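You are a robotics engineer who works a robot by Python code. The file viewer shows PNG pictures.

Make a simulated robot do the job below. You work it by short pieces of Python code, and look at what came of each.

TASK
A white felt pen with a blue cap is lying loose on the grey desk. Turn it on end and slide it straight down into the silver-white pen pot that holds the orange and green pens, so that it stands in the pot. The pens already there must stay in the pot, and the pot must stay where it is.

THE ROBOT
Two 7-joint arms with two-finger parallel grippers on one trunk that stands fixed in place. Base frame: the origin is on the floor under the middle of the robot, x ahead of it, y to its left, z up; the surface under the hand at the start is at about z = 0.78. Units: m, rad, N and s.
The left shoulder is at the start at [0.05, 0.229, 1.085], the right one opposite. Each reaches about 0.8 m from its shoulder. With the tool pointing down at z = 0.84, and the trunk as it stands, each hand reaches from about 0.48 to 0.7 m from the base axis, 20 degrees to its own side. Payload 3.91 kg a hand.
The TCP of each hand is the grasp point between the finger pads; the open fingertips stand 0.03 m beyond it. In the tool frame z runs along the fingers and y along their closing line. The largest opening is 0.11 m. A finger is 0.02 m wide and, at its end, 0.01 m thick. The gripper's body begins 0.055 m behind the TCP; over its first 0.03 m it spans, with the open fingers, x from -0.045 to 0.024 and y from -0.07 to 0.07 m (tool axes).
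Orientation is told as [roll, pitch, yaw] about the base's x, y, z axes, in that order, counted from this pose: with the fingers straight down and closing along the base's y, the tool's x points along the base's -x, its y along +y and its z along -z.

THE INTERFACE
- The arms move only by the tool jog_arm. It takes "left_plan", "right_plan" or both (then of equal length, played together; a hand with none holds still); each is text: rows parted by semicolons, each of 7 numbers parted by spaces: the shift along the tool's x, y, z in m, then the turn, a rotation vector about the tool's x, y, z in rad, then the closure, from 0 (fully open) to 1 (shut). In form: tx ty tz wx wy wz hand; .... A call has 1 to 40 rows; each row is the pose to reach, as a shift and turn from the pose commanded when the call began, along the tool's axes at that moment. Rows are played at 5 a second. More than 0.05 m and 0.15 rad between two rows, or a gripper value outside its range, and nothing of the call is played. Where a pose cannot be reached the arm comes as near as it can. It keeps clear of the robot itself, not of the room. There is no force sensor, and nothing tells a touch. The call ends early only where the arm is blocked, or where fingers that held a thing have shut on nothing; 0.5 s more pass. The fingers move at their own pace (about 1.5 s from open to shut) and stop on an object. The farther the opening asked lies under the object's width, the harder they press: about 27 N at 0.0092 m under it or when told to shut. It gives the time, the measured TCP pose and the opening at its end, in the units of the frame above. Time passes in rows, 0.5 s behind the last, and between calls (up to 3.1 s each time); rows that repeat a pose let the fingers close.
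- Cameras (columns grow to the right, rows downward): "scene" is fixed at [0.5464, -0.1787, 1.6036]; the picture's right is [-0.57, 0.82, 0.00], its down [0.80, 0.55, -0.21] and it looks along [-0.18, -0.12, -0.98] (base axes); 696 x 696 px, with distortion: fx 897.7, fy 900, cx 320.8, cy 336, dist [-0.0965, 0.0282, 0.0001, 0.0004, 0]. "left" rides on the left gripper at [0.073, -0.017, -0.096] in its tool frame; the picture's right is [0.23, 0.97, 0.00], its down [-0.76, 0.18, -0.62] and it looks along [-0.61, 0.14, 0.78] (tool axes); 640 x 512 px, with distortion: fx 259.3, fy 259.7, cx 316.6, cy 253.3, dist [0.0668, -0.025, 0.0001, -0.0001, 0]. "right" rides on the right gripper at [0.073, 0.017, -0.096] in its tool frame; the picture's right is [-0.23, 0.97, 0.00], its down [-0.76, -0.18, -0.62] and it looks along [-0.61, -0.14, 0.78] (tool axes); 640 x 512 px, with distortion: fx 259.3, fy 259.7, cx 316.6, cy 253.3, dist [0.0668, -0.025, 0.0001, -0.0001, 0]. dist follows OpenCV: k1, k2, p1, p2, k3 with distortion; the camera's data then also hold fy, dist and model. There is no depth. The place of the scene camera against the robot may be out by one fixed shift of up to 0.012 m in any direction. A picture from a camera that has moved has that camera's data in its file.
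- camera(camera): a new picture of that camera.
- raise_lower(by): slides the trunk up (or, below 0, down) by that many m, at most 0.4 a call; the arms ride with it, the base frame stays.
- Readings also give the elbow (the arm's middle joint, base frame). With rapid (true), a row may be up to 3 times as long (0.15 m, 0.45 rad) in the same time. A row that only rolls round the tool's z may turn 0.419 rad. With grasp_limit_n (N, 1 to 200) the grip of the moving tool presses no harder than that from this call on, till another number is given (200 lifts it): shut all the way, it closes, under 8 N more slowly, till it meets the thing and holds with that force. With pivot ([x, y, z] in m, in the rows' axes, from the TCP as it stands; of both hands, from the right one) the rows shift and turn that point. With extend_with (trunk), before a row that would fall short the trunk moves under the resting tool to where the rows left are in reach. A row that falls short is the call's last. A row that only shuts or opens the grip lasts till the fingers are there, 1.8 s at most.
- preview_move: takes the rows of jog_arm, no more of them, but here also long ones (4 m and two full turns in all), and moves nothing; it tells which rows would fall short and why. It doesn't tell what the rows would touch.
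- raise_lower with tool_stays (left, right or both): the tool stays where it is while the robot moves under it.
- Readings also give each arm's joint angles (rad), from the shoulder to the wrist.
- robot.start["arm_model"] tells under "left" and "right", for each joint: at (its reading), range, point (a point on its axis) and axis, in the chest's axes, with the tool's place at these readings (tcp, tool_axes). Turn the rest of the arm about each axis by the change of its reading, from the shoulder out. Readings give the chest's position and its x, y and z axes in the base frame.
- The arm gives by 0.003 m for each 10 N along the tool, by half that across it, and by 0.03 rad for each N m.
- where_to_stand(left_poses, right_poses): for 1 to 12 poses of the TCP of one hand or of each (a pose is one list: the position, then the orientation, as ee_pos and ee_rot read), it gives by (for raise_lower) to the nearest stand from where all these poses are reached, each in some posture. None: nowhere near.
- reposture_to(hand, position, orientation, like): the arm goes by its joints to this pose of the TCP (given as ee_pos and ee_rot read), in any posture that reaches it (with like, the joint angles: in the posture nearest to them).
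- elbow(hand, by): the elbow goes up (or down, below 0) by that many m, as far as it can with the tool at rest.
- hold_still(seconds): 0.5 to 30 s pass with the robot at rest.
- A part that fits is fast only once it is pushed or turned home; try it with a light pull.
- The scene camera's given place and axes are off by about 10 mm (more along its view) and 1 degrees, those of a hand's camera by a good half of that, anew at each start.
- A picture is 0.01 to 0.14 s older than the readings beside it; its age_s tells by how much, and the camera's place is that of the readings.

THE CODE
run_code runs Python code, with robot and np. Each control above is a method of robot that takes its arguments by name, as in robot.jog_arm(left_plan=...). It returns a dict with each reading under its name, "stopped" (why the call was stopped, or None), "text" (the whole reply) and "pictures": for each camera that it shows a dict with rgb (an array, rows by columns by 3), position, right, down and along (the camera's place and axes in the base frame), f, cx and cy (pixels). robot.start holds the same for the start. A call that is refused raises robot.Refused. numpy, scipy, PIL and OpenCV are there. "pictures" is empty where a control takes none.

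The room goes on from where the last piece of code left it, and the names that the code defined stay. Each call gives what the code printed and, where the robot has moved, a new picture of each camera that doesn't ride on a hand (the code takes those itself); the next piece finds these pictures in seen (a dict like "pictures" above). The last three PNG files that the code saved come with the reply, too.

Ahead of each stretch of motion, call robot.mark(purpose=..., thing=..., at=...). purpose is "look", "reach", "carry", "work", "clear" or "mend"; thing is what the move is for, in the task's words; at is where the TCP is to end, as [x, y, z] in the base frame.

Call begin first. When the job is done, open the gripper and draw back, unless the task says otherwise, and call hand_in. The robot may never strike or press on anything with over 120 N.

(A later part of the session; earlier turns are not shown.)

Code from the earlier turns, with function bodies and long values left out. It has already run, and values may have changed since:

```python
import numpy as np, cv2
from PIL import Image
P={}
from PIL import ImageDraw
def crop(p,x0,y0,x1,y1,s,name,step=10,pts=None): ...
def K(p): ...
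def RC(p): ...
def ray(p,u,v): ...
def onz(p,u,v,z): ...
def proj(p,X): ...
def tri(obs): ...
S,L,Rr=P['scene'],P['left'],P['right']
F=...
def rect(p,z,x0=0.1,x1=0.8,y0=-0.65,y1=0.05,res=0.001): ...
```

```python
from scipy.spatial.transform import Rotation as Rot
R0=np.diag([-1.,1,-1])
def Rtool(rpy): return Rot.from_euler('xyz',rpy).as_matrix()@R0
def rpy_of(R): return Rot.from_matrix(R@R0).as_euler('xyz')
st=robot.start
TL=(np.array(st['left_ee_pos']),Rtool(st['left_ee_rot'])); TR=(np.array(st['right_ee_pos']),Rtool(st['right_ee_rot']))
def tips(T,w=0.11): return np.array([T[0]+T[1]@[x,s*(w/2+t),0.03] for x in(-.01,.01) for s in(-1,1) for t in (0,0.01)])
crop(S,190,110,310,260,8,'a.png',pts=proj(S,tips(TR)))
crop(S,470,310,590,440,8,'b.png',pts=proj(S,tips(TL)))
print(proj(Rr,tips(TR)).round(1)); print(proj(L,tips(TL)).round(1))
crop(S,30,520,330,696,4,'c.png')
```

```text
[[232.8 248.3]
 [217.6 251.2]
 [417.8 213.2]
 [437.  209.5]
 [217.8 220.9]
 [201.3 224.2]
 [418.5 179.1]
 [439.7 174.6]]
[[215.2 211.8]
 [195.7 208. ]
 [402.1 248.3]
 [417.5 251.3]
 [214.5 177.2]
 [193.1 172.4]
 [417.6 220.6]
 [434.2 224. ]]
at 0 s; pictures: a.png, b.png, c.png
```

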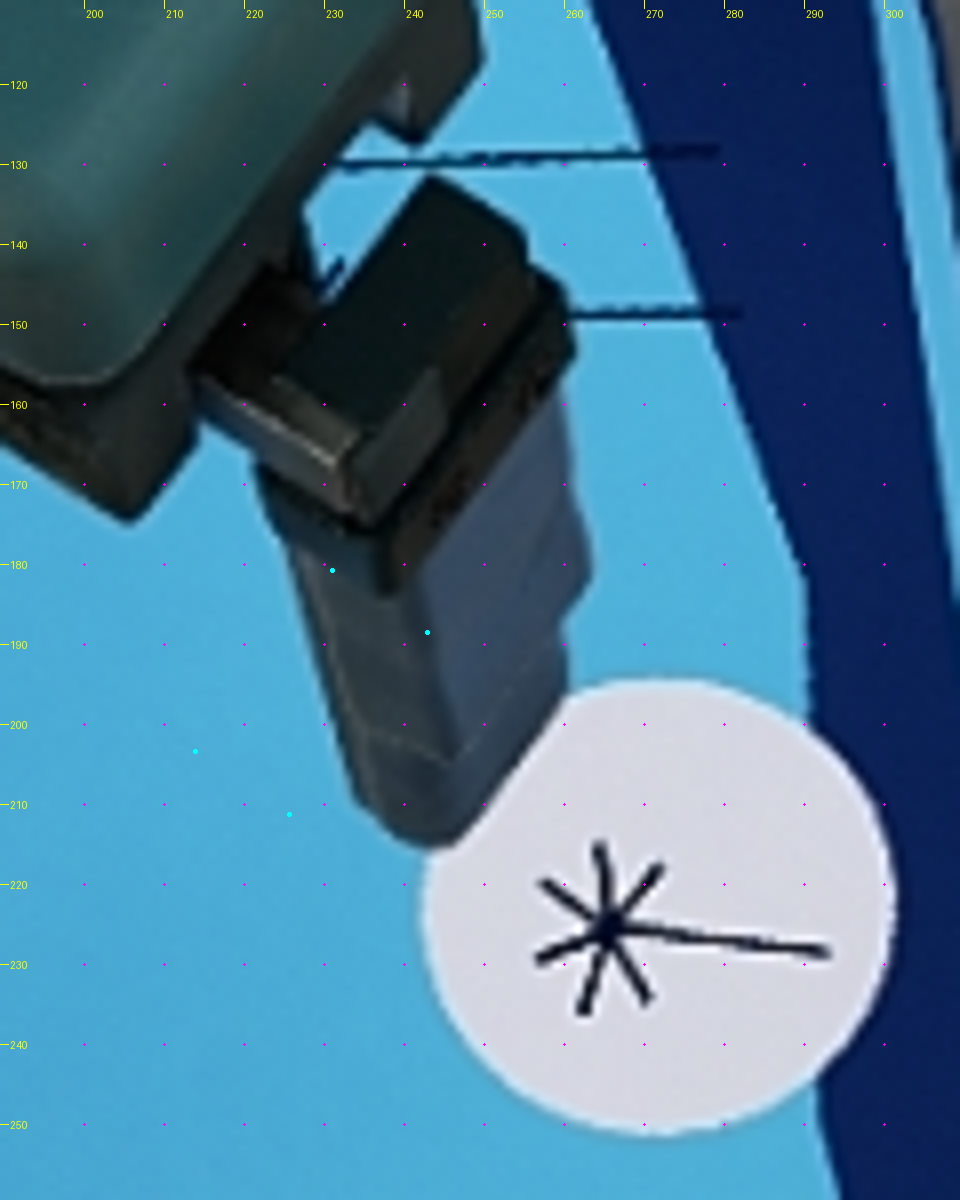

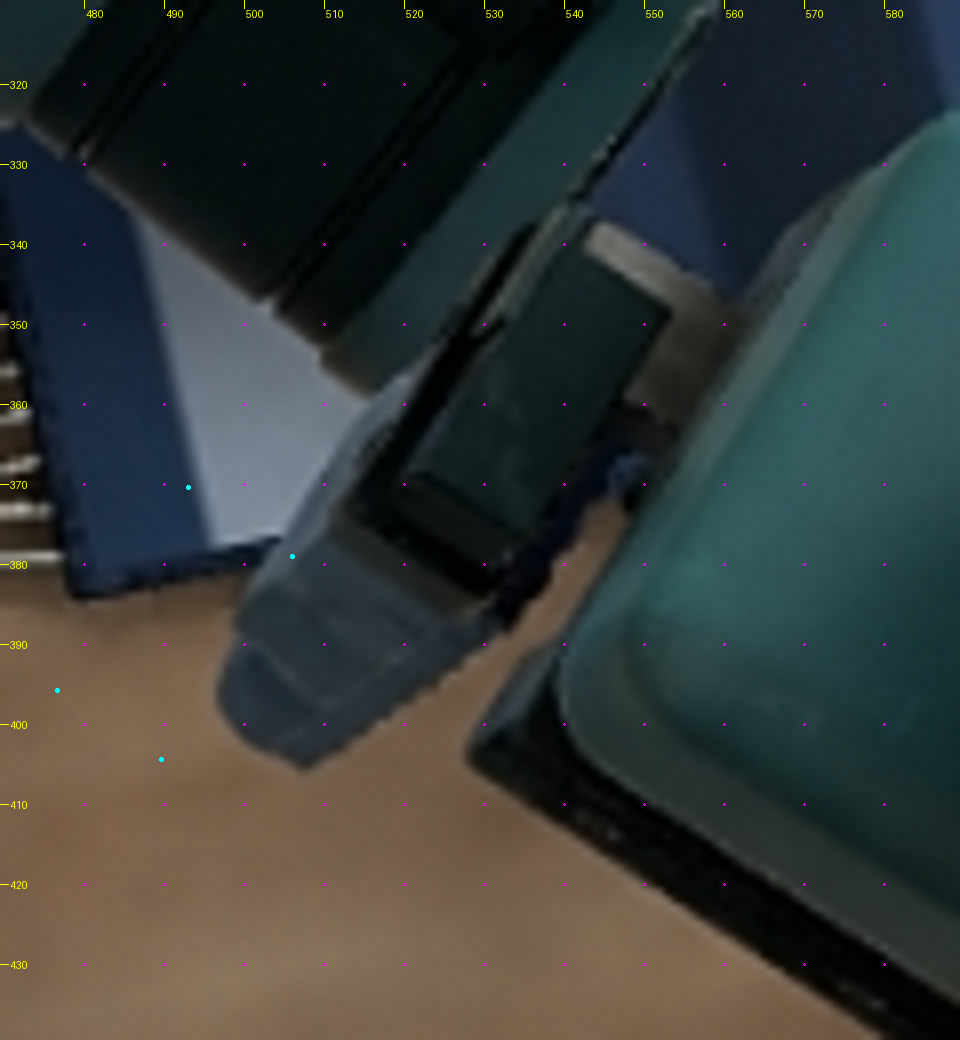

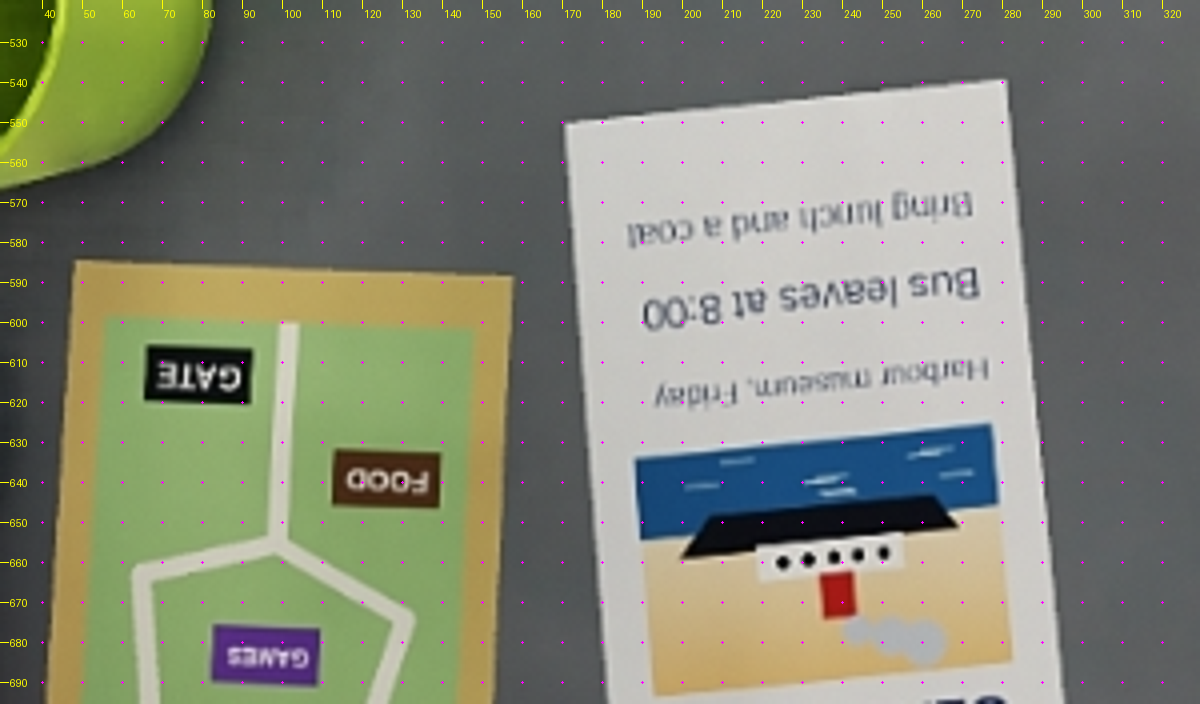

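```python
from scipy.optimize import least_squares
V={'S0':dict(p=S,cam='scene',T=None),'L0':dict(p=L,cam='left',T=TL),'R0':dict(p=Rr,cam='right',T=TR)}
def corr(v,cal):
    p=dict(v['p']); d=cal[v['cam']]; R=np.eye(3) if v['T'] is None else v['T'][1]
    Rc=RC(p); U,_,Vt=np.linalg.svd(Rc); Rc=U@Vt
    Rc=Rot.from_rotvec(R@d[3:]).as_matrix()@Rc
    p['position']=np.array(p['position'])+R@d[:3]; p['right'],p['down'],p['along']=Rc.T
    return p
W={
'tail_ring':[('S0',261.2,338.2),('L0',102,87.2),('R0',380.3,135)],
'cap_ring':[('S0',275.2,430.3),('L0',165.3,154)],
'red':[('S0',173,391.5),('L0',25.5,217),('R0',406.5,259.7)],
'green':[('S0',129,411),('L0',17.5,239),('R0',391,282.5)],
'orange2':[('S0',159.3,418.5),('L0',43.5,232),('R0',406.3,269)],
'orange1':[('S0',152,368),('R0',388,265)],
'black':[('S0',129.5,384),('R0',375,269),('L0',1,217.5)],
'star':[('S0',265.6,225.5),('R0',317.3,58)],
'flyer':[('S0',170.5,550.3),('R0',411.7,246)],
'map':[('S0',157.7,588.5),('R0',417.8,259)],
'food':[('S0',126,639),('R0',419,278.7)],
'chim':[('S0',239,668.3),('L0',231.8,263)],
'band':[('S0',308.3,314),('L0',117.5,45),('R0',395.5,88)],
'dot':[('S0',53.5,186.3),('R0',202,182.5)],
}
flat=['flyer','map','food','chim']; pad=['star','band']
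# tool points: (view, hand pose, fn(g), u, v, sigma)
def tip(sx,sy,w=0.11): return lambda g: np.array([sx*g[0],sy*(w/2+g[6]),g[1]])
def scr(i,s): return lambda g: np.array([g[2],s*g[3+i],g[5]])
TP=[('R0',TR,tip(1,1),411.7,175.5,1),('R0',TR,tip(1,-1),210.5,219.5,1.5),('R0',TR,tip(-1,1),412,210,1.5),
('L0',TL,tip(1,-1),222.5,184.5,1),('L0',TL,tip(1,1),421.5,227,1),('L0',TL,tip(-1,-1),223,218,1.5),('L0',TL,tip(-1,1),407,252,1),
('S0',TR,tip(-1,1),234,209.5,1.5),('S0',TL,tip(-1,-1),507.7,406,1),
('R0',TR,scr(1,-1),94.5,366,.6),('R0',TR,scr(0,-1),172,354.3,.6),('R0',TR,scr(0,1),386.6,323,.6),('R0',TR,scr(1,1),494.3,309.5,.6),
('L0',TL,scr(1,-1),144,325.5,.6),('L0',TL,scr(0,-1),245.7,337.6,.6),('L0',TL,scr(0,1),452.2,366,.6),('L0',TL,scr(1,1),527.8,377.2,.6)]
loose={'tail_ring':2,'cap_ring':2}
def BA(verbose=True):
    names=list(W); X0=[tri([(V[v]['p'],a,b) for v,a,b in W[n]])[0] for n in names]
    g0=np.array([0.01,0.03,0.024,0.025,0.045,-0.06,0.0]); gs=np.array([.001,.0007,.01,.02,.02,.02,.0005])
    x0=np.r_[np.zeros(18),g0,0.78,np.ravel(X0)]
    def un(x): return {'scene':x[:6],'left':x[6:12],'right':x[12:18]},x[18:25],x[25],dict(zip(names,x[26:].reshape(-1,3)))
    def f(x,show=False):
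        cal,g,zt,X=un(x); C={k:corr(v,cal) for k,v in V.items()}; r=[]
        for n in names:
            e=[proj(C[v],X[n])[0]-[a,b] for v,a,b in W[n]]
            r+=list(np.ravel(e)/loose.get(n,.7))
            if show: print(n,X[n].round(4),np.round(e,1).tolist())
        for v,T,fn,a,b,s in TP:
            e=proj(C[v],T[0]+T[1]@fn(g))[0]-[a,b]; r+=list(e/s)
            if show: print(v,fn(g).round(4),e.round(1))
        r+=list(cal['scene']/([.012]*3+[.015]*3))
        for h in('left','right'): r+=list(cal[h]/([.005]*3+[.008]*3))
        r+=list((g-g0)/gs); r.append((zt-.78)/.006)
        r+=[(X[n][2]-zt-.0005)/.0005 for n in flat]+[(X[n][2]-zt-.003)/.001 for n in pad]
        return np.array(r)
    s=least_squares(f,x0,loss='soft_l1',f_scale=2,x_scale=.01)
    f(s.x,verbose); sd=np.sqrt(np.diag(np.linalg.inv(s.jac.T@s.jac)))
    out=un(s.x); print({k:v.round(4) for k,v in out[0].items()},out[1].round(4),'zt',out[2].round(4),'+-',sd[25].round(4),sd[26:32].round(4))
    return out
cal,g,zt,X=BA()
C={k:corr(v,cal) for k,v in V.items()}
```

```text
tail_ring [ 0.438  -0.3371  0.7883] [[0.0, -0.0], [-0.1, 0.5], [-0.2, -0.5]]
cap_ring [ 0.5015 -0.2772  0.7865] [[0.1, 0.3], [-0.3, -0.2]]
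red [ 0.5301 -0.3428  0.9337] [[-0.0, -0.0], [0.0, -0.0], [0.0, 0.0]]
green [ 0.5612 -0.3616  0.9342] [[0.1, 0.1], [-0.1, 0.1], [-0.1, -0.1]]
orange2 [ 0.5528 -0.3412  0.9257] [[-0.1, -0.0], [0.1, -0.5], [0.2, 0.4]]
orange1 [ 0.5249 -0.3644  0.9427] [[0.1, 0.0], [-0.1, 0.1]]
black [ 0.5443 -0.3765  0.9249] [[-0.2, -0.1], [0.3, -0.1], [0.0, -0.1]]
star [ 0.3431 -0.3991  0.7805] [[-0.1, 0.2], [-0.1, -0.2]]
flyer [ 0.6441 -0.295   0.7778] [[-0.0, -0.1], [0.2, 0.2]]
map [ 0.6781 -0.2847  0.7778] [[0.1, -0.1], [-0.0, 0.3]]
food [ 0.7303 -0.2823  0.7778] [[-0.0, 0.0], [-0.0, -0.1]]
chim [ 0.6931 -0.1846  0.7778] [[-0.1, -0.2], [0.3, 0.3]]
band [ 0.3926 -0.3147  0.7805] [[0.2, 0.1], [-0.1, 0.3], [-0.4, -0.2]]
dot [ 0.4332 -0.5777  0.8219] [[-0.0, -0.0], [0.0, -0.0]]
R0 [0.0098 0.0554 0.03  ] [0.1 0.4]
R0 [ 0.0098 -0.0554  0.03  ] [-0.9  0.2]
R0 [-0.0098  0.0554  0.03  ] [-0.2 -0.3]
L0 [ 0.0098 -0.0554  0.03  ] [0.1 0.1]
L0 [0.0098 0.0554 0.03  ] [-0.  -0.6]
L0 [-0.0098 -0.0554  0.03  ] [-0.3 -1.1]
L0 [-0.0098  0.0554  0.03  ] [-0.8  0.4]
S0 [-0.0098  0.0554  0.03  ] [-0.9 -0.2]
S0 [-0.0098 -0.0554  0.03  ] [0.4 0. ]
R0 [ 0.0234 -0.0455 -0.063 ] [-0.1 -0. ]
R0 [ 0.0234 -0.025  -0.063 ] [ 0.1 -0.3]
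R0 [ 0.0234  0.025  -0.063 ] [0.2 0.1]
R0 [ 0.0234  0.0455 -0.063 ] [-0.1  0.1]
L0 [ 0.0234 -0.0455 -0.063 ] [-0.1  0.1]
L0 [ 0.0234 -0.025  -0.063 ] [ 0.1 -0.1]
L0 [ 0.0234  0.025  -0.063 ] [0.1 0. ]
L0 [ 0.0234  0.0455 -0.063 ] [-0.  0.]
{'scene': array([ 0.0063, -0.0099,  0.0049, -0.004 , -0.0001, -0.0069]), 'left': array([ 0.0041, -0.0041, -0.0005, -0.0002, -0.0067, -0.0005]), 'right': array([-0.0022,  0.004 ,  0.0001, -0.0008, -0.0022,  0.0068])} [ 0.0098  0.03    0.0234  0.025   0.0455 -0.063   0.0004] zt 0.7773 +- 0.0022 [0.0018 0.0016 0.0041 0.0021 0.002  0.0062]
at 0 s; pictures: none, as the robot has not moved
```

```python
def circ(c,r,n=120):
    a=np.linspace(0,2*np.pi,n,endpoint=False); return np.array(c)+np.stack([r*np.cos(a),r*np.sin(a),0*a],1)
rim={'S0':[(124.5,403),(133,433),(163,445),(186,436.5),(201.5,409),(198,388),(185,373),(167,368),(143,375)],
'L0':[(31,178),(45,167.5),(65,171.5),(85,184),(97,206),(92,216.5),(80,218)],
'R0':[(357.5,240),(366,222),(385,216.5),(402,222),(407.3,232),(392,252.5)]}
def fr(x): return [np.linalg.norm(onz(C[k],u,v,x[2])[:2]-x[:2])-x[3] for k in rim for u,v in rim[k]]
s=least_squares(fr,[.54,-.357,.87,.033]); print('rim',s.x.round(4),np.round(s.fun,4))
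pens=['red','green','orange2','orange1','black']
print('ring',np.mean([X[k] for k in pens],0))
zp=0.7845
tail=onz(C['S0'],259.3,327.5,zp); cap=onz(C['S0'],281.8,475.8,zp); print(tail,cap,np.linalg.norm(cap-tail),np.degrees(np.arctan2(*(cap-tail)[1::-1])))
print('dia cap',np.linalg.norm(onz(C['S0'],270.3,451,zp)-onz(C['S0'],285.8,448.7,zp)),'body',np.linalg.norm(onz(C['S0'],260.6,382,zp)-onz(C['S0'],274.5,380,zp)))
print(onz(C['L0'],189,179,zp),onz(C['R0'],447,184.5,zp))
def ontoolx(p,T,u,v,x):
    o,d=ray(p,u,v); o=T[1].T@(o-T[0]); d=T[1].T@d; return o+d*(x-o[0])/d[0]
for uv in [(519,274),(591,353),(31,417),(90,340),(575,294),(604,340),(450,195),(468,197),(535,263),(440,175)]:
    print(uv,ontoolx(C['R0'],TR,*uv,0.0225).round(4),ontoolx(C['R0'],TR,*uv,0.011).round(4))
print('table corner',onz(C['S0'],354,41,.778),onz(C['S0'],497,695,.778))
print('green cup rim',onz(C['S0'],43,520,.89),onz(C['S0'],82,520,.778))
def rows_to(T0,poses):
    out=[]
    for p,R,h in poses:
        t=T0[1].T@(np.array(p)-T0[0]); w=Rot.from_matrix(T0[1].T@R).as_rotvec()
        out.append(' '.join('%.5f'%a for a in [*t,*w,h]))
    return '; '.join(out)
u=(cap-tail)/np.linalg.norm(cap-tail); yaw=np.arctan2(u[1],u[0])
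G=cap-0.006*u; G[2]=0.81
Rg=Rtool([0,0,yaw]); pot=s.x[:3]
for y2 in (44,25,0):
    Ri=Rtool([0,-np.pi/2,np.radians(y2)]); 
    I=np.array([pot[0],pot[1],1.09])-Ri[:,2]*0.025
    r=robot.preview_move(right_plan=rows_to(TR,[(G+[0,0,.14],Rg,.6),(G,Rg,.6),(G+[0,0,.12],Rg,.9),(I,Ri,.9),(I-[0,0,.135],Ri,.9)]))
    print(y2,Ri[:,2].round(2),r)
```

```text
rim [ 0.5431 -0.3575  0.8672  0.0326] [ 0.      0.0002 -0.0007 -0.0006 -0.      0.0005  0.001   0.0003 -0.0004
 -0.0003 -0.0005 -0.0002  0.0006  0.0002  0.0011 -0.0002 -0.      0.0009
 -0.0013 -0.0008  0.0003 -0.    ]
ring [ 0.54267034 -0.35728555  0.93224925]
[ 0.43009959 -0.3452062   0.7845    ] [ 0.53192596 -0.24899867  0.7845    ] 0.14008746682626147 43.3747733632702
dia cap 0.014346952667649817 body 0.013058006070915815
[ 0.53234015 -0.24924255  0.7845    ] [ 0.53274323 -0.24629106  0.7845    ]
(519, 274) [ 0.0225  0.0549 -0.0542] [ 0.011   0.0628 -0.0442]
(591, 353) [ 0.0225  0.0551 -0.0727] [ 0.011   0.0631 -0.0671]
(31, 417) [ 0.0225 -0.0547 -0.073 ] [ 0.011  -0.0726 -0.0674]
(90, 340) [ 0.0225 -0.0546 -0.0539] [ 0.011  -0.0725 -0.0439]
(575, 294) [ 0.0225  0.0607 -0.0612] [ 0.011   0.0699 -0.0528]
(604, 340) [ 0.0225  0.0583 -0.0708] [ 0.011   0.0671 -0.0647]
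(450, 195) [ 0.0225  0.0551 -0.0162] [0.011  0.0631 0.0027]
(468, 197) [ 0.0225  0.0592 -0.0196] [ 0.011   0.0681 -0.0015]
(535, 263) [ 0.0225  0.0594 -0.0517] [ 0.011   0.0683 -0.0412]
(440, 175) [ 0.0225  0.0573 -0.0006] [0.011  0.0658 0.0219]
table corner [ 0.12664837 -0.43975862  0.778     ] [0.58426236 0.01788395 0.778     ]
green cup rim [ 0.67091246 -0.37829974  0.89      ] [ 0.66857577 -0.37798479  0.778     ]
44 [ 0.72  0.69 -0.  ] {'stopped': None, 'text': 'right hand would fall short: row 1, 2, 3, 4, 5 (row 1: joint 7 at its end (1 is at the shoulder); short by 0.064 m and 0.209 rad; another posture of the arm reaches the last pose; with extend_with the robot looks for a place from which the rows are in reach)', 'right hand would fall short': 'row 1, 2, 3, 4, 5 (row 1: joint 7 at its end (1 is at the shoulder); short by 0.064 m and 0.209 rad; another posture of the arm reaches the last pose; with extend_with the robot looks for a place from which the rows are in reach)', 'pictures': {}}
25 [ 0.91  0.42 -0.  ] {'stopped': None, 'text': 'right hand would fall short: row 1, 2, 3, 4, 5 (row 1: joint 7 at its end (1 is at the shoulder); short by 0.064 m and 0.209 rad; another posture of the arm reaches the last pose; with extend_with the robot looks for a place from which the rows are in reach)', 'right hand would fall short': 'row 1, 2, 3, 4, 5 (row 1: joint 7 at its end (1 is at the shoulder); short by 0.064 m and 0.209 rad; another posture of the arm reaches the last pose; with extend_with the robot looks for a place from which the rows are in reach)', 'pictures': {}}
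0 [ 1.  0. -0.] {'stopped': None, 'text': 'right hand would fall short: row 1, 2, 3, 4 (row 1: joint 7 at its end (1 is at the shoulder); short by 0.064 m and 0.209 rad; another posture of the arm reaches the last pose; with extend_with the robot looks for a place from which the rows are in reach)', 'right hand would fall short': 'row 1, 2, 3, 4 (row 1: joint 7 at its end (1 is at the shoulder); short by 0.064 m and 0.209 rad; another posture of the arm reaches the last pose; with extend_with the robot looks for a place from which the rows are in reach)', 'pictures': {}}
at 0 s; pictures: scene
```

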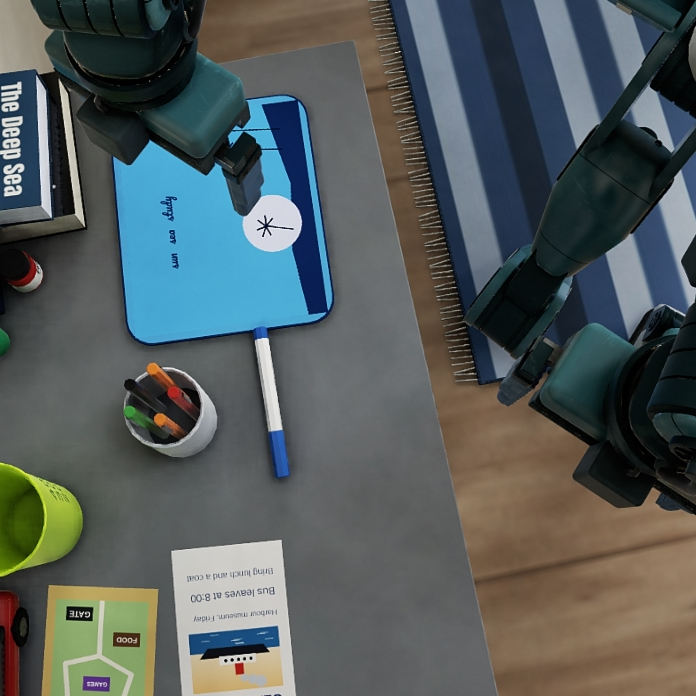

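```python
from scipy.spatial.transform import Slerp
M=st['arm_model']['right']; chest=np.array(st['chest position'])
def fk(q,chest=chest):
    R=np.eye(3);t=np.zeros(3);pts=[]
    for i in range(7):
        p=np.array(M['point'][i]);a=np.array(M['axis'][i]);a/=np.linalg.norm(a)
        pts.append(R@p+t+chest)
        Ri=Rot.from_rotvec(a*(q[i]-M['at'][i])).as_matrix(); t=t+R@(p-Ri@p); R=R@Ri
    return R@np.array(M['tcp'])+t+chest,R@np.array(M['tool_axes']).T,np.array(pts)
lo,hi=np.array(M['range']).T
def ik(p,R,q0,chest=chest):
    def f(q):
        a,b,_=fk(q,chest); return np.r_[(a-p)*100,Rot.from_matrix(b@R.T).as_rotvec()*20,(q-q0)*.3]
    s=least_squares(f,np.clip(q0,lo+1e-4,hi-1e-4),bounds=(lo,hi)); return s.x,np.linalg.norm(s.fun[:6])
def sim(poses,q,n=8,show=True):
    p0,Ra,_=fk(q)
    for p,R,h in poses:
        sl=Slerp([0,1],Rot.from_matrix([Ra,R]))
        for k in range(1,n+1):
            q,e=ik(p0+(p-p0)*k/n,sl(k/n).as_matrix(),q)
            if show and (k==n or k==n//2): print(q.round(2),round(e,2),'elbow',fk(q)[2][3].round(3))
        p0,Ra=p,R
    return q
Rg=Rtool([0,0,yaw-np.pi]); q0=np.array(st['right_joint angles'])
def Rins(y2): # fingers level along heading y2, tool x up
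    z=np.array([np.cos(y2),np.sin(y2),0]); x=np.array([0,0,1.]); return np.stack([x,np.cross(z,x),z],1)
for y2 in (60,44,20,0,-20):
    Ri=Rins(np.radians(y2))
    I=np.array([pot[0],pot[1],1.09])-Ri[:,2]*0.025
    ps=[(G+[0,0,.14],Rg,.6),(G,Rg,.6),(G+[0,0,.12],Rg,.9),(I,Ri,.9),(I-[0,0,.135],Ri,.9)]
    r=robot.preview_move(right_plan=rows_to(TR,ps))
    print(y2,r['text']); sim(ps,q0)
```

```text
60 every row is in reach
[ 1.75  1.06 -1.47  1.67 -1.46  1.82 -1.32] 0.0 elbow [ 0.217 -0.49   1.117]
[ 1.66  0.77 -1.54  1.46 -1.52  1.67 -0.06] 0.0 elbow [ 0.287 -0.43   1.108]
[ 1.55  0.78 -1.58  1.48 -1.58  1.54 -0.05] 0.0 elbow [ 0.286 -0.432  1.08 ]
[ 1.43  0.75 -1.63  1.44 -1.65  1.41 -0.06] 0.0 elbow [ 0.288 -0.427  1.051]
[ 1.53  0.77 -1.59  1.48 -1.59  1.52 -0.05] 0.0 elbow [ 0.286 -0.432  1.076]
[ 1.63  0.77 -1.55  1.47 -1.53  1.64 -0.05] 0.0 elbow [ 0.286 -0.431  1.1  ]
[ 1.48  1.23 -1.28  1.61 -1.14  1.13 -0.56] 0.0 elbow [ 0.172 -0.515  1.081]
[ 1.14  1.33 -1.01  1.37 -0.2   1.04 -1.43] 0.0 elbow [ 0.137 -0.526  1.057]
[ 0.99  1.31 -1.03  1.35 -0.1   1.05 -1.63] 0.0 elbow [ 0.136 -0.525  1.042]
[ 0.87  1.25 -1.05  1.28 -0.04  1.08 -1.81] 0.0 elbow [ 0.143 -0.518  1.02 ]
44 every row is in reach
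[ 1.75  1.06 -1.47  1.67 -1.46  1.82 -1.32] 0.0 elbow [ 0.217 -0.49   1.117]
[ 1.66  0.77 -1.54  1.46 -1.52  1.67 -0.06] 0.0 elbow [ 0.287 -0.43   1.108]
[ 1.55  0.78 -1.58  1.48 -1.58  1.54 -0.05] 0.0 elbow [ 0.286 -0.432  1.08 ]
[ 1.43  0.75 -1.63  1.44 -1.65  1.41 -0.06] 0.0 elbow [ 0.288 -0.427  1.051]
[ 1.53  0.77 -1.59  1.48 -1.59  1.52 -0.05] 0.0 elbow [ 0.286 -0.432  1.076]
[ 1.63  0.77 -1.55  1.47 -1.53  1.64 -0.05] 0.0 elbow [ 0.286 -0.431  1.1  ]
[ 1.52  1.28 -1.32  1.75 -1.3   1.02 -0.34] 0.0 elbow [ 0.158 -0.521  1.085]
[ 1.21  1.51 -1.18  1.68 -0.08  0.6  -1.5 ] 0.01 elbow [ 0.09  -0.537  1.079]
[ 1.07  1.49 -1.23  1.66  0.17  0.62 -1.84] 0.0 elbow [ 0.093 -0.536  1.07 ]
[ 0.93  1.43 -1.26  1.59  0.33  0.68 -2.1 ] 0.0 elbow [ 0.105 -0.533  1.052]
20 right hand would fall short: row 5 (row 5: joint 3, 5 at its end (1 is at the shoulder); short by 0.119 m and 0.0 rad; another posture of the arm reaches the last pose; with extend_with the robot looks for a place from which the rows are in reach)
[ 1.75  1.06 -1.47  1.67 -1.46  1.82 -1.32] 0.0 elbow [ 0.217 -0.49   1.117]
[ 1.66  0.77 -1.54  1.46 -1.52  1.67 -0.06] 0.0 elbow [ 0.287 -0.43   1.108]
[ 1.55  0.78 -1.58  1.48 -1.58  1.54 -0.05] 0.0 elbow [ 0.286 -0.432  1.08 ]
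[ 1.43  0.75 -1.63  1.44 -1.65  1.41 -0.06] 0.0 elbow [ 0.288 -0.427  1.051]
[ 1.53  0.77 -1.59  1.48 -1.59  1.52 -0.05] 0.0 elbow [ 0.286 -0.432  1.076]
[ 1.63  0.77 -1.55  1.47 -1.53  1.64 -0.05] 0.0 elbow [ 0.286 -0.431  1.1  ]
[ 1.57  1.31 -1.38  1.91 -1.63  0.97  0.05] 0.0 elbow [ 0.15  -0.523  1.089]
[ 1.79  1.6  -1.76  2.04 -2.75  0.09  1.18] 0.16 elbow [ 0.061 -0.54   1.084]
[ 2.47  1.67 -2.57  2.03 -2.86  0.03  1.18] 1.8 elbow [ 0.051 -0.539  1.059]
[ 2.09  1.47 -2.57  1.94 -1.42 -0.48 -0.25] 0.0 elbow [ 0.095 -0.537  1.091]
0 every row is in reach
[ 1.75  1.06 -1.47  1.67 -1.46  1.82 -1.32] 0.0 elbow [ 0.217 -0.49   1.117]
[ 1.66  0.77 -1.54  1.46 -1.52  1.67 -0.06] 0.0 elbow [ 0.287 -0.43   1.108]
[ 1.55  0.78 -1.58  1.48 -1.58  1.54 -0.05] 0.0 elbow [ 0.286 -0.432  1.08 ]
[ 1.43  0.75 -1.63  1.44 -1.65  1.41 -0.06] 0.0 elbow [ 0.288 -0.427  1.051]
[ 1.53  0.77 -1.59  1.48 -1.59  1.52 -0.05] 0.0 elbow [ 0.286 -0.432  1.076]
[ 1.63  0.77 -1.55  1.47 -1.53  1.64 -0.05] 0.0 elbow [ 0.286 -0.431  1.1  ]
[ 1.6   1.28 -1.41  2.01 -1.91  1.05  0.38] 0.0 elbow [ 0.159 -0.52   1.091]
[ 0.25  1.18 -0.04  2.22 -2.86  0.77  0.97] 0.04 elbow [ 0.1   -0.516  0.976]
[ 0.08  0.76  0.13  2.2  -2.86  0.71  0.54] 0.0 elbow [ 0.087 -0.445  0.865]
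[-0.04  0.55  0.16  2.12 -2.86  0.54  0.32] 0.0 elbow [ 0.061 -0.395  0.823]
-20 right hand would fall short: row 4, 5 (row 4: the arm would meet the other arm; short by 0.06 m and 1.571 rad; another posture of the arm reaches the last pose; with extend_with the robot looks for a place from which the rows are in reach)
[ 1.75  1.06 -1.47  1.67 -1.46  1.82 -1.32] 0.0 elbow [ 0.217 -0.49   1.117]
[ 1.66  0.77 -1.54  1.46 -1.52  1.67 -0.06] 0.0 elbow [ 0.287 -0.43   1.108]
[ 1.55  0.78 -1.58  1.48 -1.58  1.54 -0.05] 0.0 elbow [ 0.286 -0.432  1.08 ]
[ 1.43  0.75 -1.63  1.44 -1.65  1.41 -0.06] 0.0 elbow [ 0.288 -0.427  1.051]
[ 1.53  0.77 -1.59  1.48 -1.59  1.52 -0.05] 0.0 elbow [ 0.286 -0.432  1.076]
[ 1.63  0.77 -1.55  1.47 -1.53  1.64 -0.05] 0.0 elbow [ 0.286 -0.431  1.1  ]
[ 1.62  1.21 -1.44  2.07 -2.12  1.22  0.64] 0.0 elbow [ 0.18  -0.512  1.095]
[ 2.52  1.03 -2.57  2.25 -2.86  1.31  1.91] 2.15 elbow [ 0.162 -0.49   1.212]
[ 2.34  0.91 -2.57  2.22 -2.86  1.43  2.07] 4.27 elbow [ 0.205 -0.468  1.211]
[ 2.12  0.76 -2.57  2.14 -2.86  1.56  2.26] 5.92 elbow [ 0.258 -0.435  1.192]
at 0 s; pictures: scene
```

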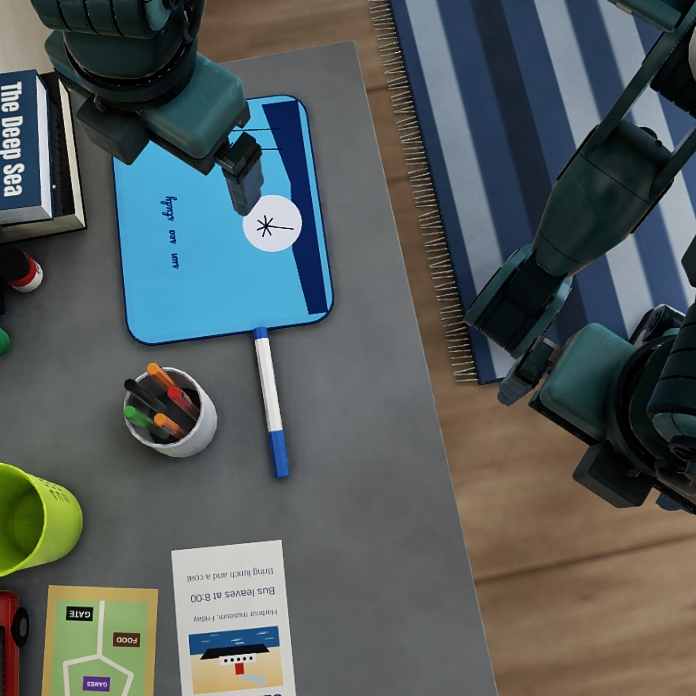

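```python
def ease(n,a=.22):
    t=(np.arange(n)+.5)/n; v=np.minimum(1,np.minimum(t,1-t)/a); v=np.sin(v*np.pi/2); return np.cumsum(v)/v.sum()
def bez(c,s):
    c=[np.array(k,float) for k in c]
    while len(c)>1: c=[a+(b-a)*s for a,b in zip(c,c[1:])]
    return c[0]
def box(x,y,z,n=7): return np.array(np.meshgrid(np.linspace(*x,n),np.linspace(*y,n),np.linspace(*z,n))).reshape(3,-1).T
def handpts(w): return np.vstack([box((-.011,.011),(-w/2-.014,w/2+.014),(-.055,.03)),box((-.024,.024),(-max(.055,w/2+.015),max(.055,w/2+.015)),(-.075,-.054)),box((-.035,.035),(-.058,.058),(-.13,-.075)),box((-.05,0),(-.025,.025),(-.11,-.06)),box((.04,.1),(-.015,.05),(-.13,-.075)),box((-.045,.045),(-.045,.045),(-.23,-.13))])
def dcyl(Q,c,r,zt):
    a=np.linalg.norm(Q[:,:2]-c[:2],axis=1)-r; b=Q[:,2]-zt
    return np.where((a<0)&(b<0),np.maximum(a,b),np.hypot(np.maximum(a,0),np.maximum(b,0))).min()
def clear(ps): 
    return [round(min(dcyl(Q,pot,.034,.868),dcyl(Q,pot,.026,.943)),3) for Q in [p+handpts(.11*(1-h))@R.T for p,R,h in ps]]
def steps(T,ps):
    a=[T]+[(p,R) for p,R,h in ps]
    return max(np.linalg.norm(x[0]-y[0]) for x,y in zip(a,a[1:])),max(Rot.from_matrix(x[1].T@y[1]).magnitude() for x,y in zip(a,a[1:]))
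G=cap-0.002*u; PG=np.array([G[0],G[1],0.86])
ss=ease(22)
sr=np.r_[ease(19,.18),1,1,1]
ps=[(bez([TR[0],[.45,-.31,1.06],[G[0],G[1],1.02],PG],s),Rtool([0,0,(yaw-np.pi)*r_]),.64*min(1,s*1.5)) for s,r_ in zip(ss,sr)]
print(steps(TR,ps),clear(ps))
plan=rows_to(TR,ps); print(robot.preview_move(right_plan=plan)['text'])
print(clear([(np.array([G[0],G[1],.81]),Rg,.64)]))
for z in (.78,.79,.80,.81): print(z,onz(C['S0'],164,433.5,z).round(4))
```

```text
(np.float64(0.020775472397436087), 0.14407514596676324) [np.float64(0.134), np.float64(0.127), np.float64(0.117), np.float64(0.108), np.float64(0.1), np.float64(0.092), np.float64(0.086), np.float64(0.079), np.float64(0.073), np.float64(0.066), np.float64(0.059), np.float64(0.052), np.float64(0.046), np.float64(0.043), np.float64(0.043), np.float64(0.045), np.float64(0.046), np.float64(0.034), np.float64(0.024), np.float64(0.017), np.float64(0.015), np.float64(0.015)]
every row is in reach
[np.float64(0.015)]
0.78 [ 0.5615 -0.3617  0.78  ]
0.79 [ 0.5614 -0.3596  0.79  ]
0.8 [ 0.5613 -0.3575  0.8   ]
0.81 [ 0.5612 -0.3555  0.81  ]
at 0 s; pictures: scene
```

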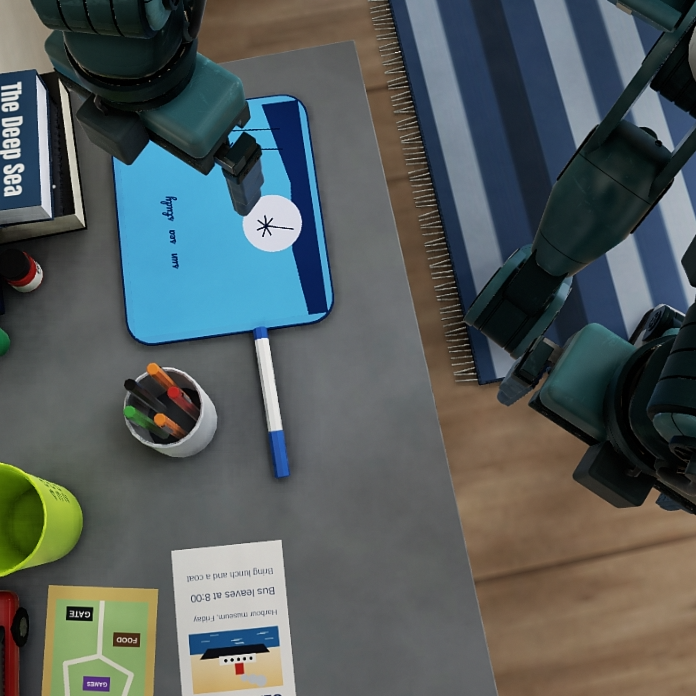

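```python
PG=np.array([G[0],G[1],0.87])
ps=[(bez([TR[0],[.45,-.31,1.06],[G[0],G[1],1.02],PG],s),Rtool([0,0,(yaw-np.pi)*r_]),.64*min(1,s*1.5)) for s,r_ in zip(ss,sr)]
robot.mark(purpose='reach',thing='white felt pen with a blue cap',at=PG.tolist())
r=robot.jog_arm(right_plan=rows_to(TR,ps)); print(r['text'],r['stopped'])
CMD=(ps[-1][0],ps[-1][1])
def Tof(r,h='right'): return (np.array(r[h+'_ee_pos']),Rtool(r[h+'_ee_rot']))
def snap(tag,r):
    for c,k in(('scene','S'),('left','L'),('right','R')):
        q=robot.camera(camera=c); rr=q if 'right_ee_pos' in q else r
        V[k+tag]=dict(p=q['pictures'][c],cam=c,T=None if c=='scene' else Tof(rr,c))
    print(q['text'])
snap('1',r)
crop(V['R1']['p'],0,0,640,400,3,'a.png',step=20); crop(V['L1']['p'],0,0,400,330,3,'b.png',step=20)
```

```text
clock: 4.8
left_ee_pos: [0.4092, -0.0791, 1.0613]
left_ee_rot: [-0.001, 0.002, 0.003]
left_width: 0.1101
left_joint angles: [1.703, -0.059, -1.178, 1.347, 1.621, -1.972, 1.447]
left_elbow: [0.3539, 0.1953, 1.1331]
right_ee_pos: [0.5308, -0.2506, 0.8703]
right_ee_rot: [-0.001, -0.002, -2.382]
right_width: 0.0396
right_joint angles: [1.545, 0.759, -1.609, 1.459, -1.581, 1.515, -0.059]
right_elbow: [0.2885, -0.4293, 1.0783]
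right joints allow a turn about the tool's z of: [2.967, -2.793]
trunk travel left (down, up): [-0.305, 0.198]
chest position: [0.0, 0.0004, 1.0851]
chest axes: [[1.0, 0.0, -0.0001], [0.0, 1.0, 0.0], [0.0001, 0.0, 1.0]] None
taken
at 5 s; pictures: scene, a.png, b.png
```

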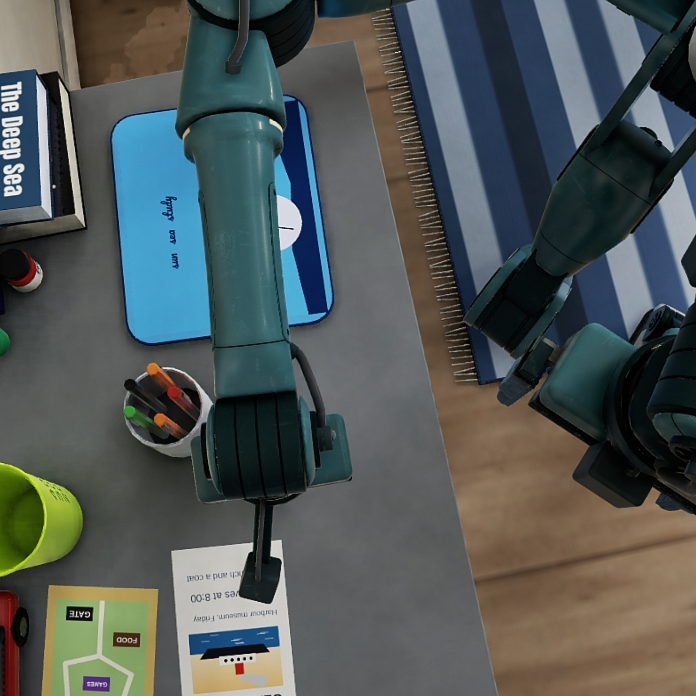

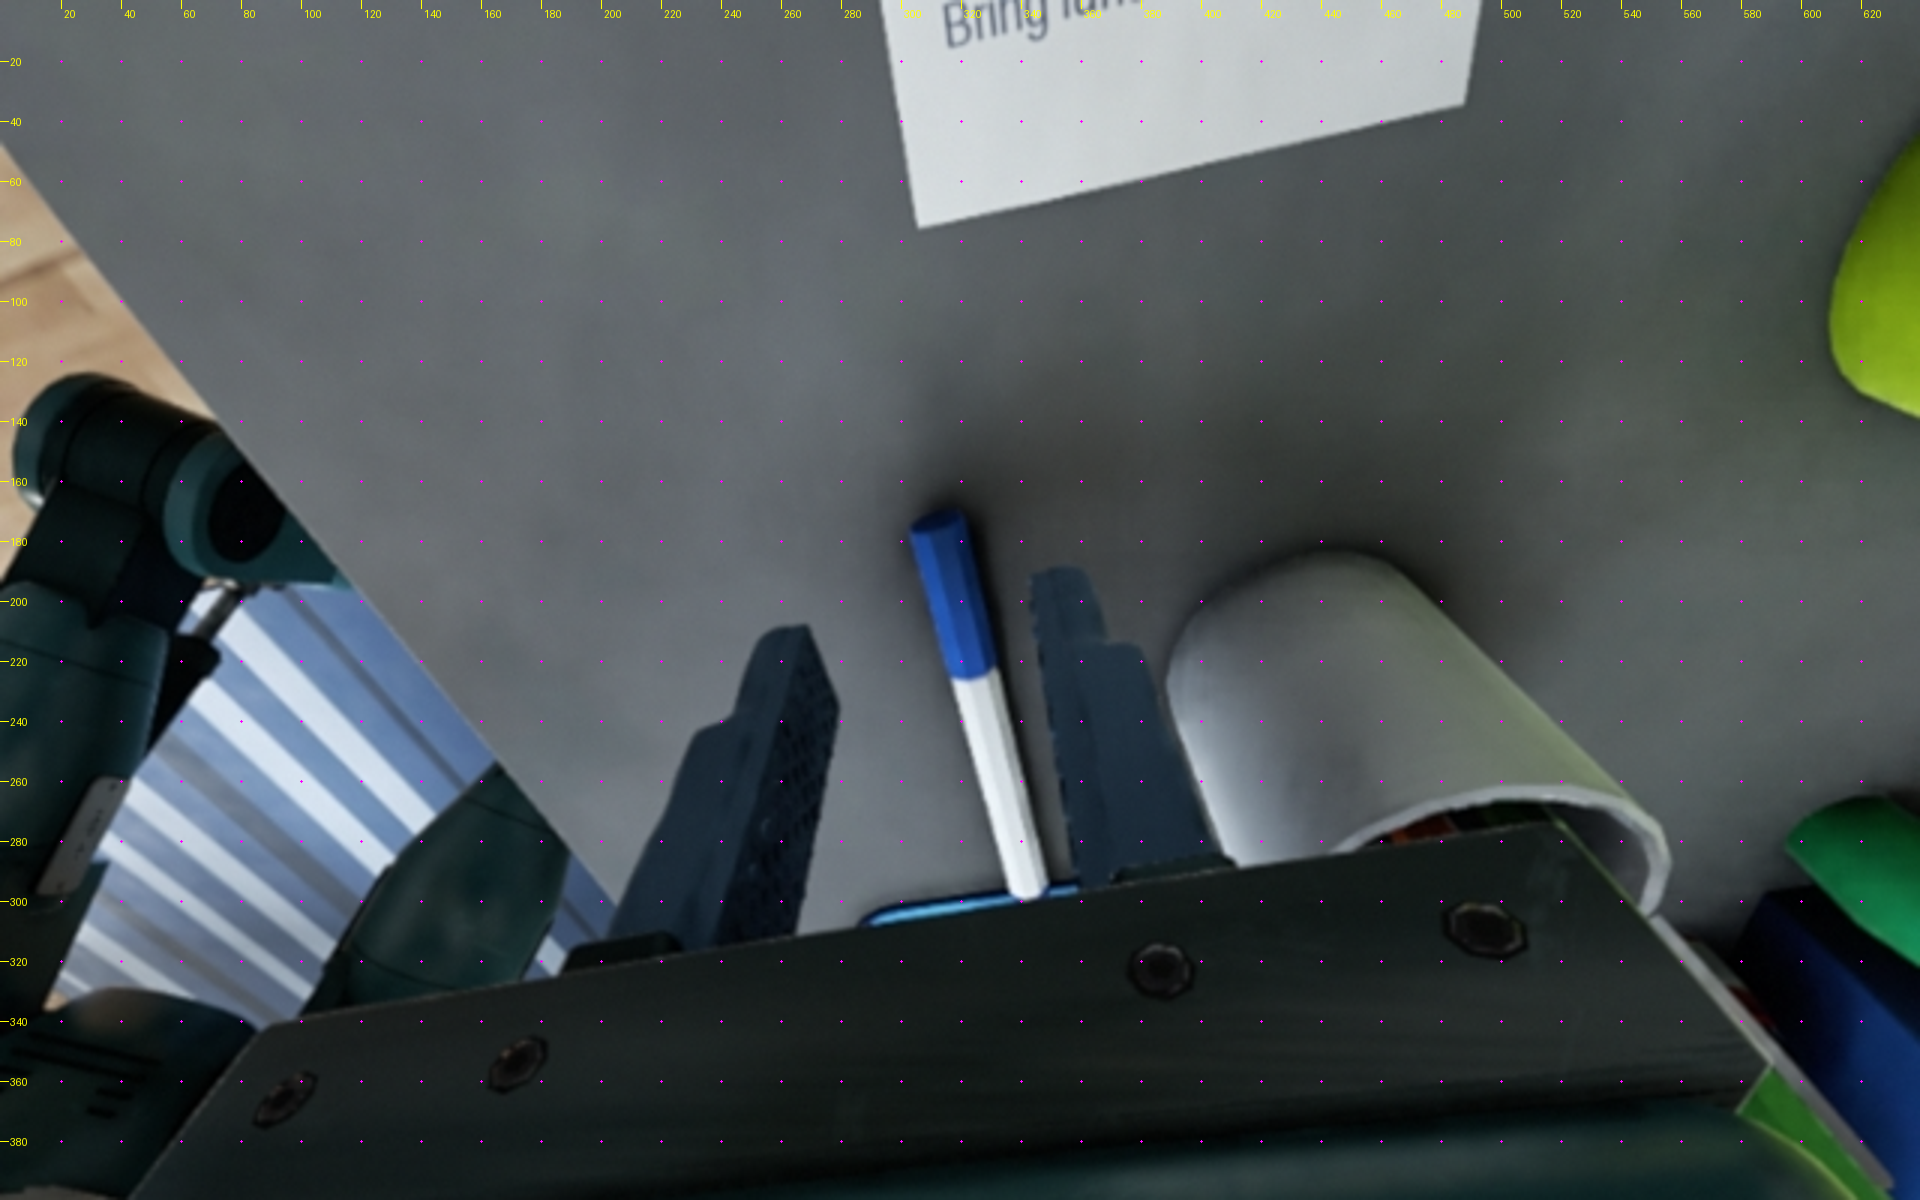

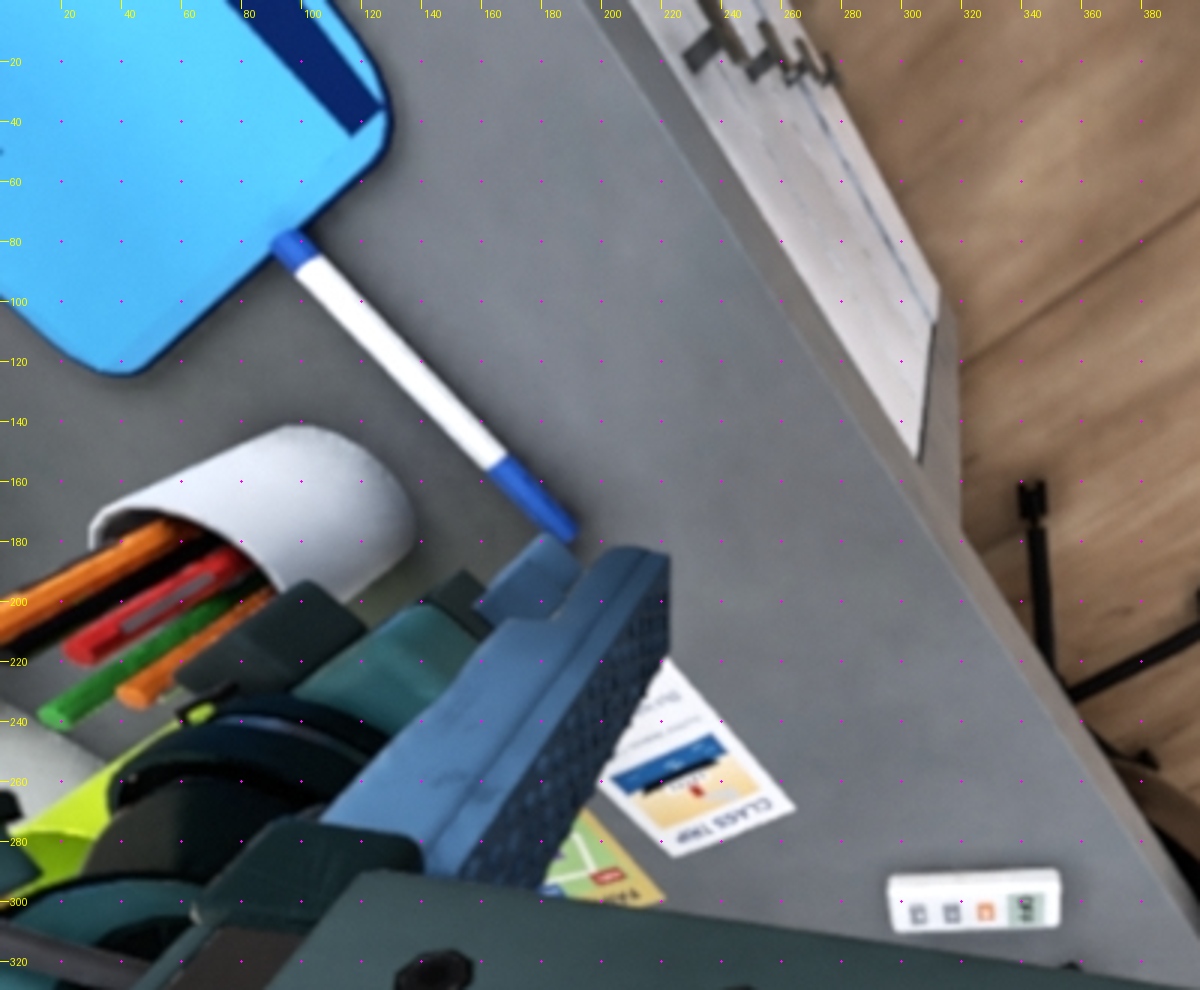

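```python
T1=V['R1']['T']
print('pred flyer',proj(corr(V['R1'],cal),X['flyer']))
W['flyer'].append(('R1',487.8,34.3)); W['flyer2']=[('S0',281,539.3),('R1',305.6,75.8)]; flat.append('flyer2')
TP+=[('R1',T1,tip(1,-1,.0396),268.3,207.7,1),('R1',T1,tip(-1,-1,.0396),279.5,235.5,1.5),('R1',T1,tip(1,1,.0396),343,191,1.5)]
cal,g,zt,X=BA(); C={k:corr(v,cal) for k,v in V.items()}
zp=zt+.0066
tail=onz(C['S0'],259.3,327.5,zp); cap=onz(C['S0'],281.8,475.8,zp); print(tail,cap)
print('R1 cap end',onz(C['R1'],311.7,173.7,zp),'ring',onz(C['R1'],324,223,zp),'tail',onz(C['R1'],342,296,zp))
s=least_squares(fr,[.54,-.357,.87,.033]); pot=s.x[:3]; print('rim',s.x.round(4))
crop(V['R1']['p'],240,150,400,310,7,'a.png',pts=proj(C['R1'],np.array([tail,cap])))
crop(V['R1']['p'],380,160,600,340,5,'b.png',pts=np.vstack([proj(C['R1'],circ(pot,s.x[3])),proj(C['R1'],circ([pot[0],pot[1],zt],.034))]))
```

```text
pred flyer [[490.12089107  28.05297507]]
tail_ring [ 0.437  -0.3372  0.7895] [[0.1, 0.0], [-0.2, 0.5], [-0.2, -0.4]]
cap_ring [ 0.5005 -0.2776  0.7873] [[0.2, 0.4], [-0.4, -0.3]]
red [ 0.5292 -0.3428  0.9346] [[-0.0, -0.1], [0.1, -0.0], [0.0, 0.1]]
green [ 0.5601 -0.3615  0.9351] [[0.1, 0.1], [-0.1, 0.1], [-0.1, -0.1]]
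orange2 [ 0.5517 -0.3412  0.9266] [[-0.1, -0.0], [0.1, -0.5], [0.2, 0.4]]
orange1 [ 0.524  -0.3643  0.9435] [[0.1, 0.0], [-0.1, 0.1]]
black [ 0.5432 -0.3764  0.9258] [[-0.2, -0.1], [0.3, -0.1], [0.0, -0.1]]
star [ 0.3423 -0.399   0.7818] [[0.0, 0.2], [-0.2, -0.1]]
flyer [ 0.6422 -0.2957  0.7791] [[0.0, -0.2], [0.0, 0.2], [-0.0, -0.1]]
map [ 0.6762 -0.2854  0.7791] [[0.1, -0.0], [-0.1, 0.3]]
food [ 0.7282 -0.2832  0.7791] [[0.0, 0.0], [-0.1, -0.0]]
chim [ 0.6914 -0.1857  0.7791] [[0.1, -0.0], [-0.1, 0.2]]
band [ 0.3917 -0.3148  0.7817] [[0.4, 0.1], [-0.1, 0.3], [-0.5, -0.2]]
dot [ 0.4319 -0.5769  0.8236] [[-0.0, -0.0], [0.1, -0.0]]
flyer2 [ 0.5781 -0.219   0.7791] [[-0.5, -0.1], [-0.3, -0.0]]
R0 [0.0097 0.0558 0.03  ] [-0.1  0.7]
R0 [ 0.0097 -0.0558  0.03  ] [-1.3  0.6]
R0 [-0.0097  0.0558  0.03  ] [-0.3 -0.3]
L0 [ 0.0097 -0.0558  0.03  ] [0.4 0.5]
L0 [0.0097 0.0558 0.03  ] [ 0.5 -0.3]
L0 [-0.0097 -0.0558  0.03  ] [-0.1 -1. ]
L0 [-0.0097  0.0558  0.03  ] [-0.1  0.5]
S0 [-0.0097  0.0558  0.03  ] [-1.   0.4]
S0 [-0.0097 -0.0558  0.03  ] [ 0.6 -0. ]
R0 [ 0.0228 -0.0464 -0.0631] [-0.1 -0. ]
R0 [ 0.0228 -0.0255 -0.0631] [ 0.  -0.2]
R0 [ 0.0228  0.0255 -0.0631] [0.1 0.1]
R0 [ 0.0228  0.0464 -0.0631] [-0.1  0.1]
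L0 [ 0.0228 -0.0464 -0.0631] [-0.1  0.1]
L0 [ 0.0228 -0.0255 -0.0631] [ 0.  -0.1]
L0 [ 0.0228  0.0255 -0.0631] [ 0.1 -0.1]
L0 [ 0.0228  0.0464 -0.0631] [-0.1 -0.1]
R1 [ 0.0097 -0.0206  0.03  ] [ 1.3 -0.8]
R1 [-0.0097 -0.0206  0.03  ] [1.6 0.4]
R1 [0.0097 0.0206 0.03  ] [ 2.  -0.8]
{'scene': array([ 0.0072, -0.0093,  0.0025, -0.0059,  0.0023, -0.0088]), 'left': array([ 0.0045, -0.0045, -0.0012, -0.0003, -0.0058, -0.    ]), 'right': array([-0.002 ,  0.0045, -0.0007,  0.    , -0.0005,  0.0079])} [ 0.0097  0.03    0.0228  0.0255  0.0464 -0.0631  0.0008] zt 0.7786 +- 0.0017 [0.0013 0.0016 0.004  0.0016 0.0019 0.0061]
[ 0.42904325 -0.34548299  0.78521564] [ 0.53075938 -0.24973163  0.78521564]
R1 cap end [ 0.53139185 -0.24956858  0.78521564] ring [ 0.5006454  -0.27827367  0.78521564] tail [ 0.43483437 -0.33924811  0.78521564]
rim [ 0.5419 -0.3575  0.8682  0.0325]
at 5 s; pictures: a.png, b.png
```

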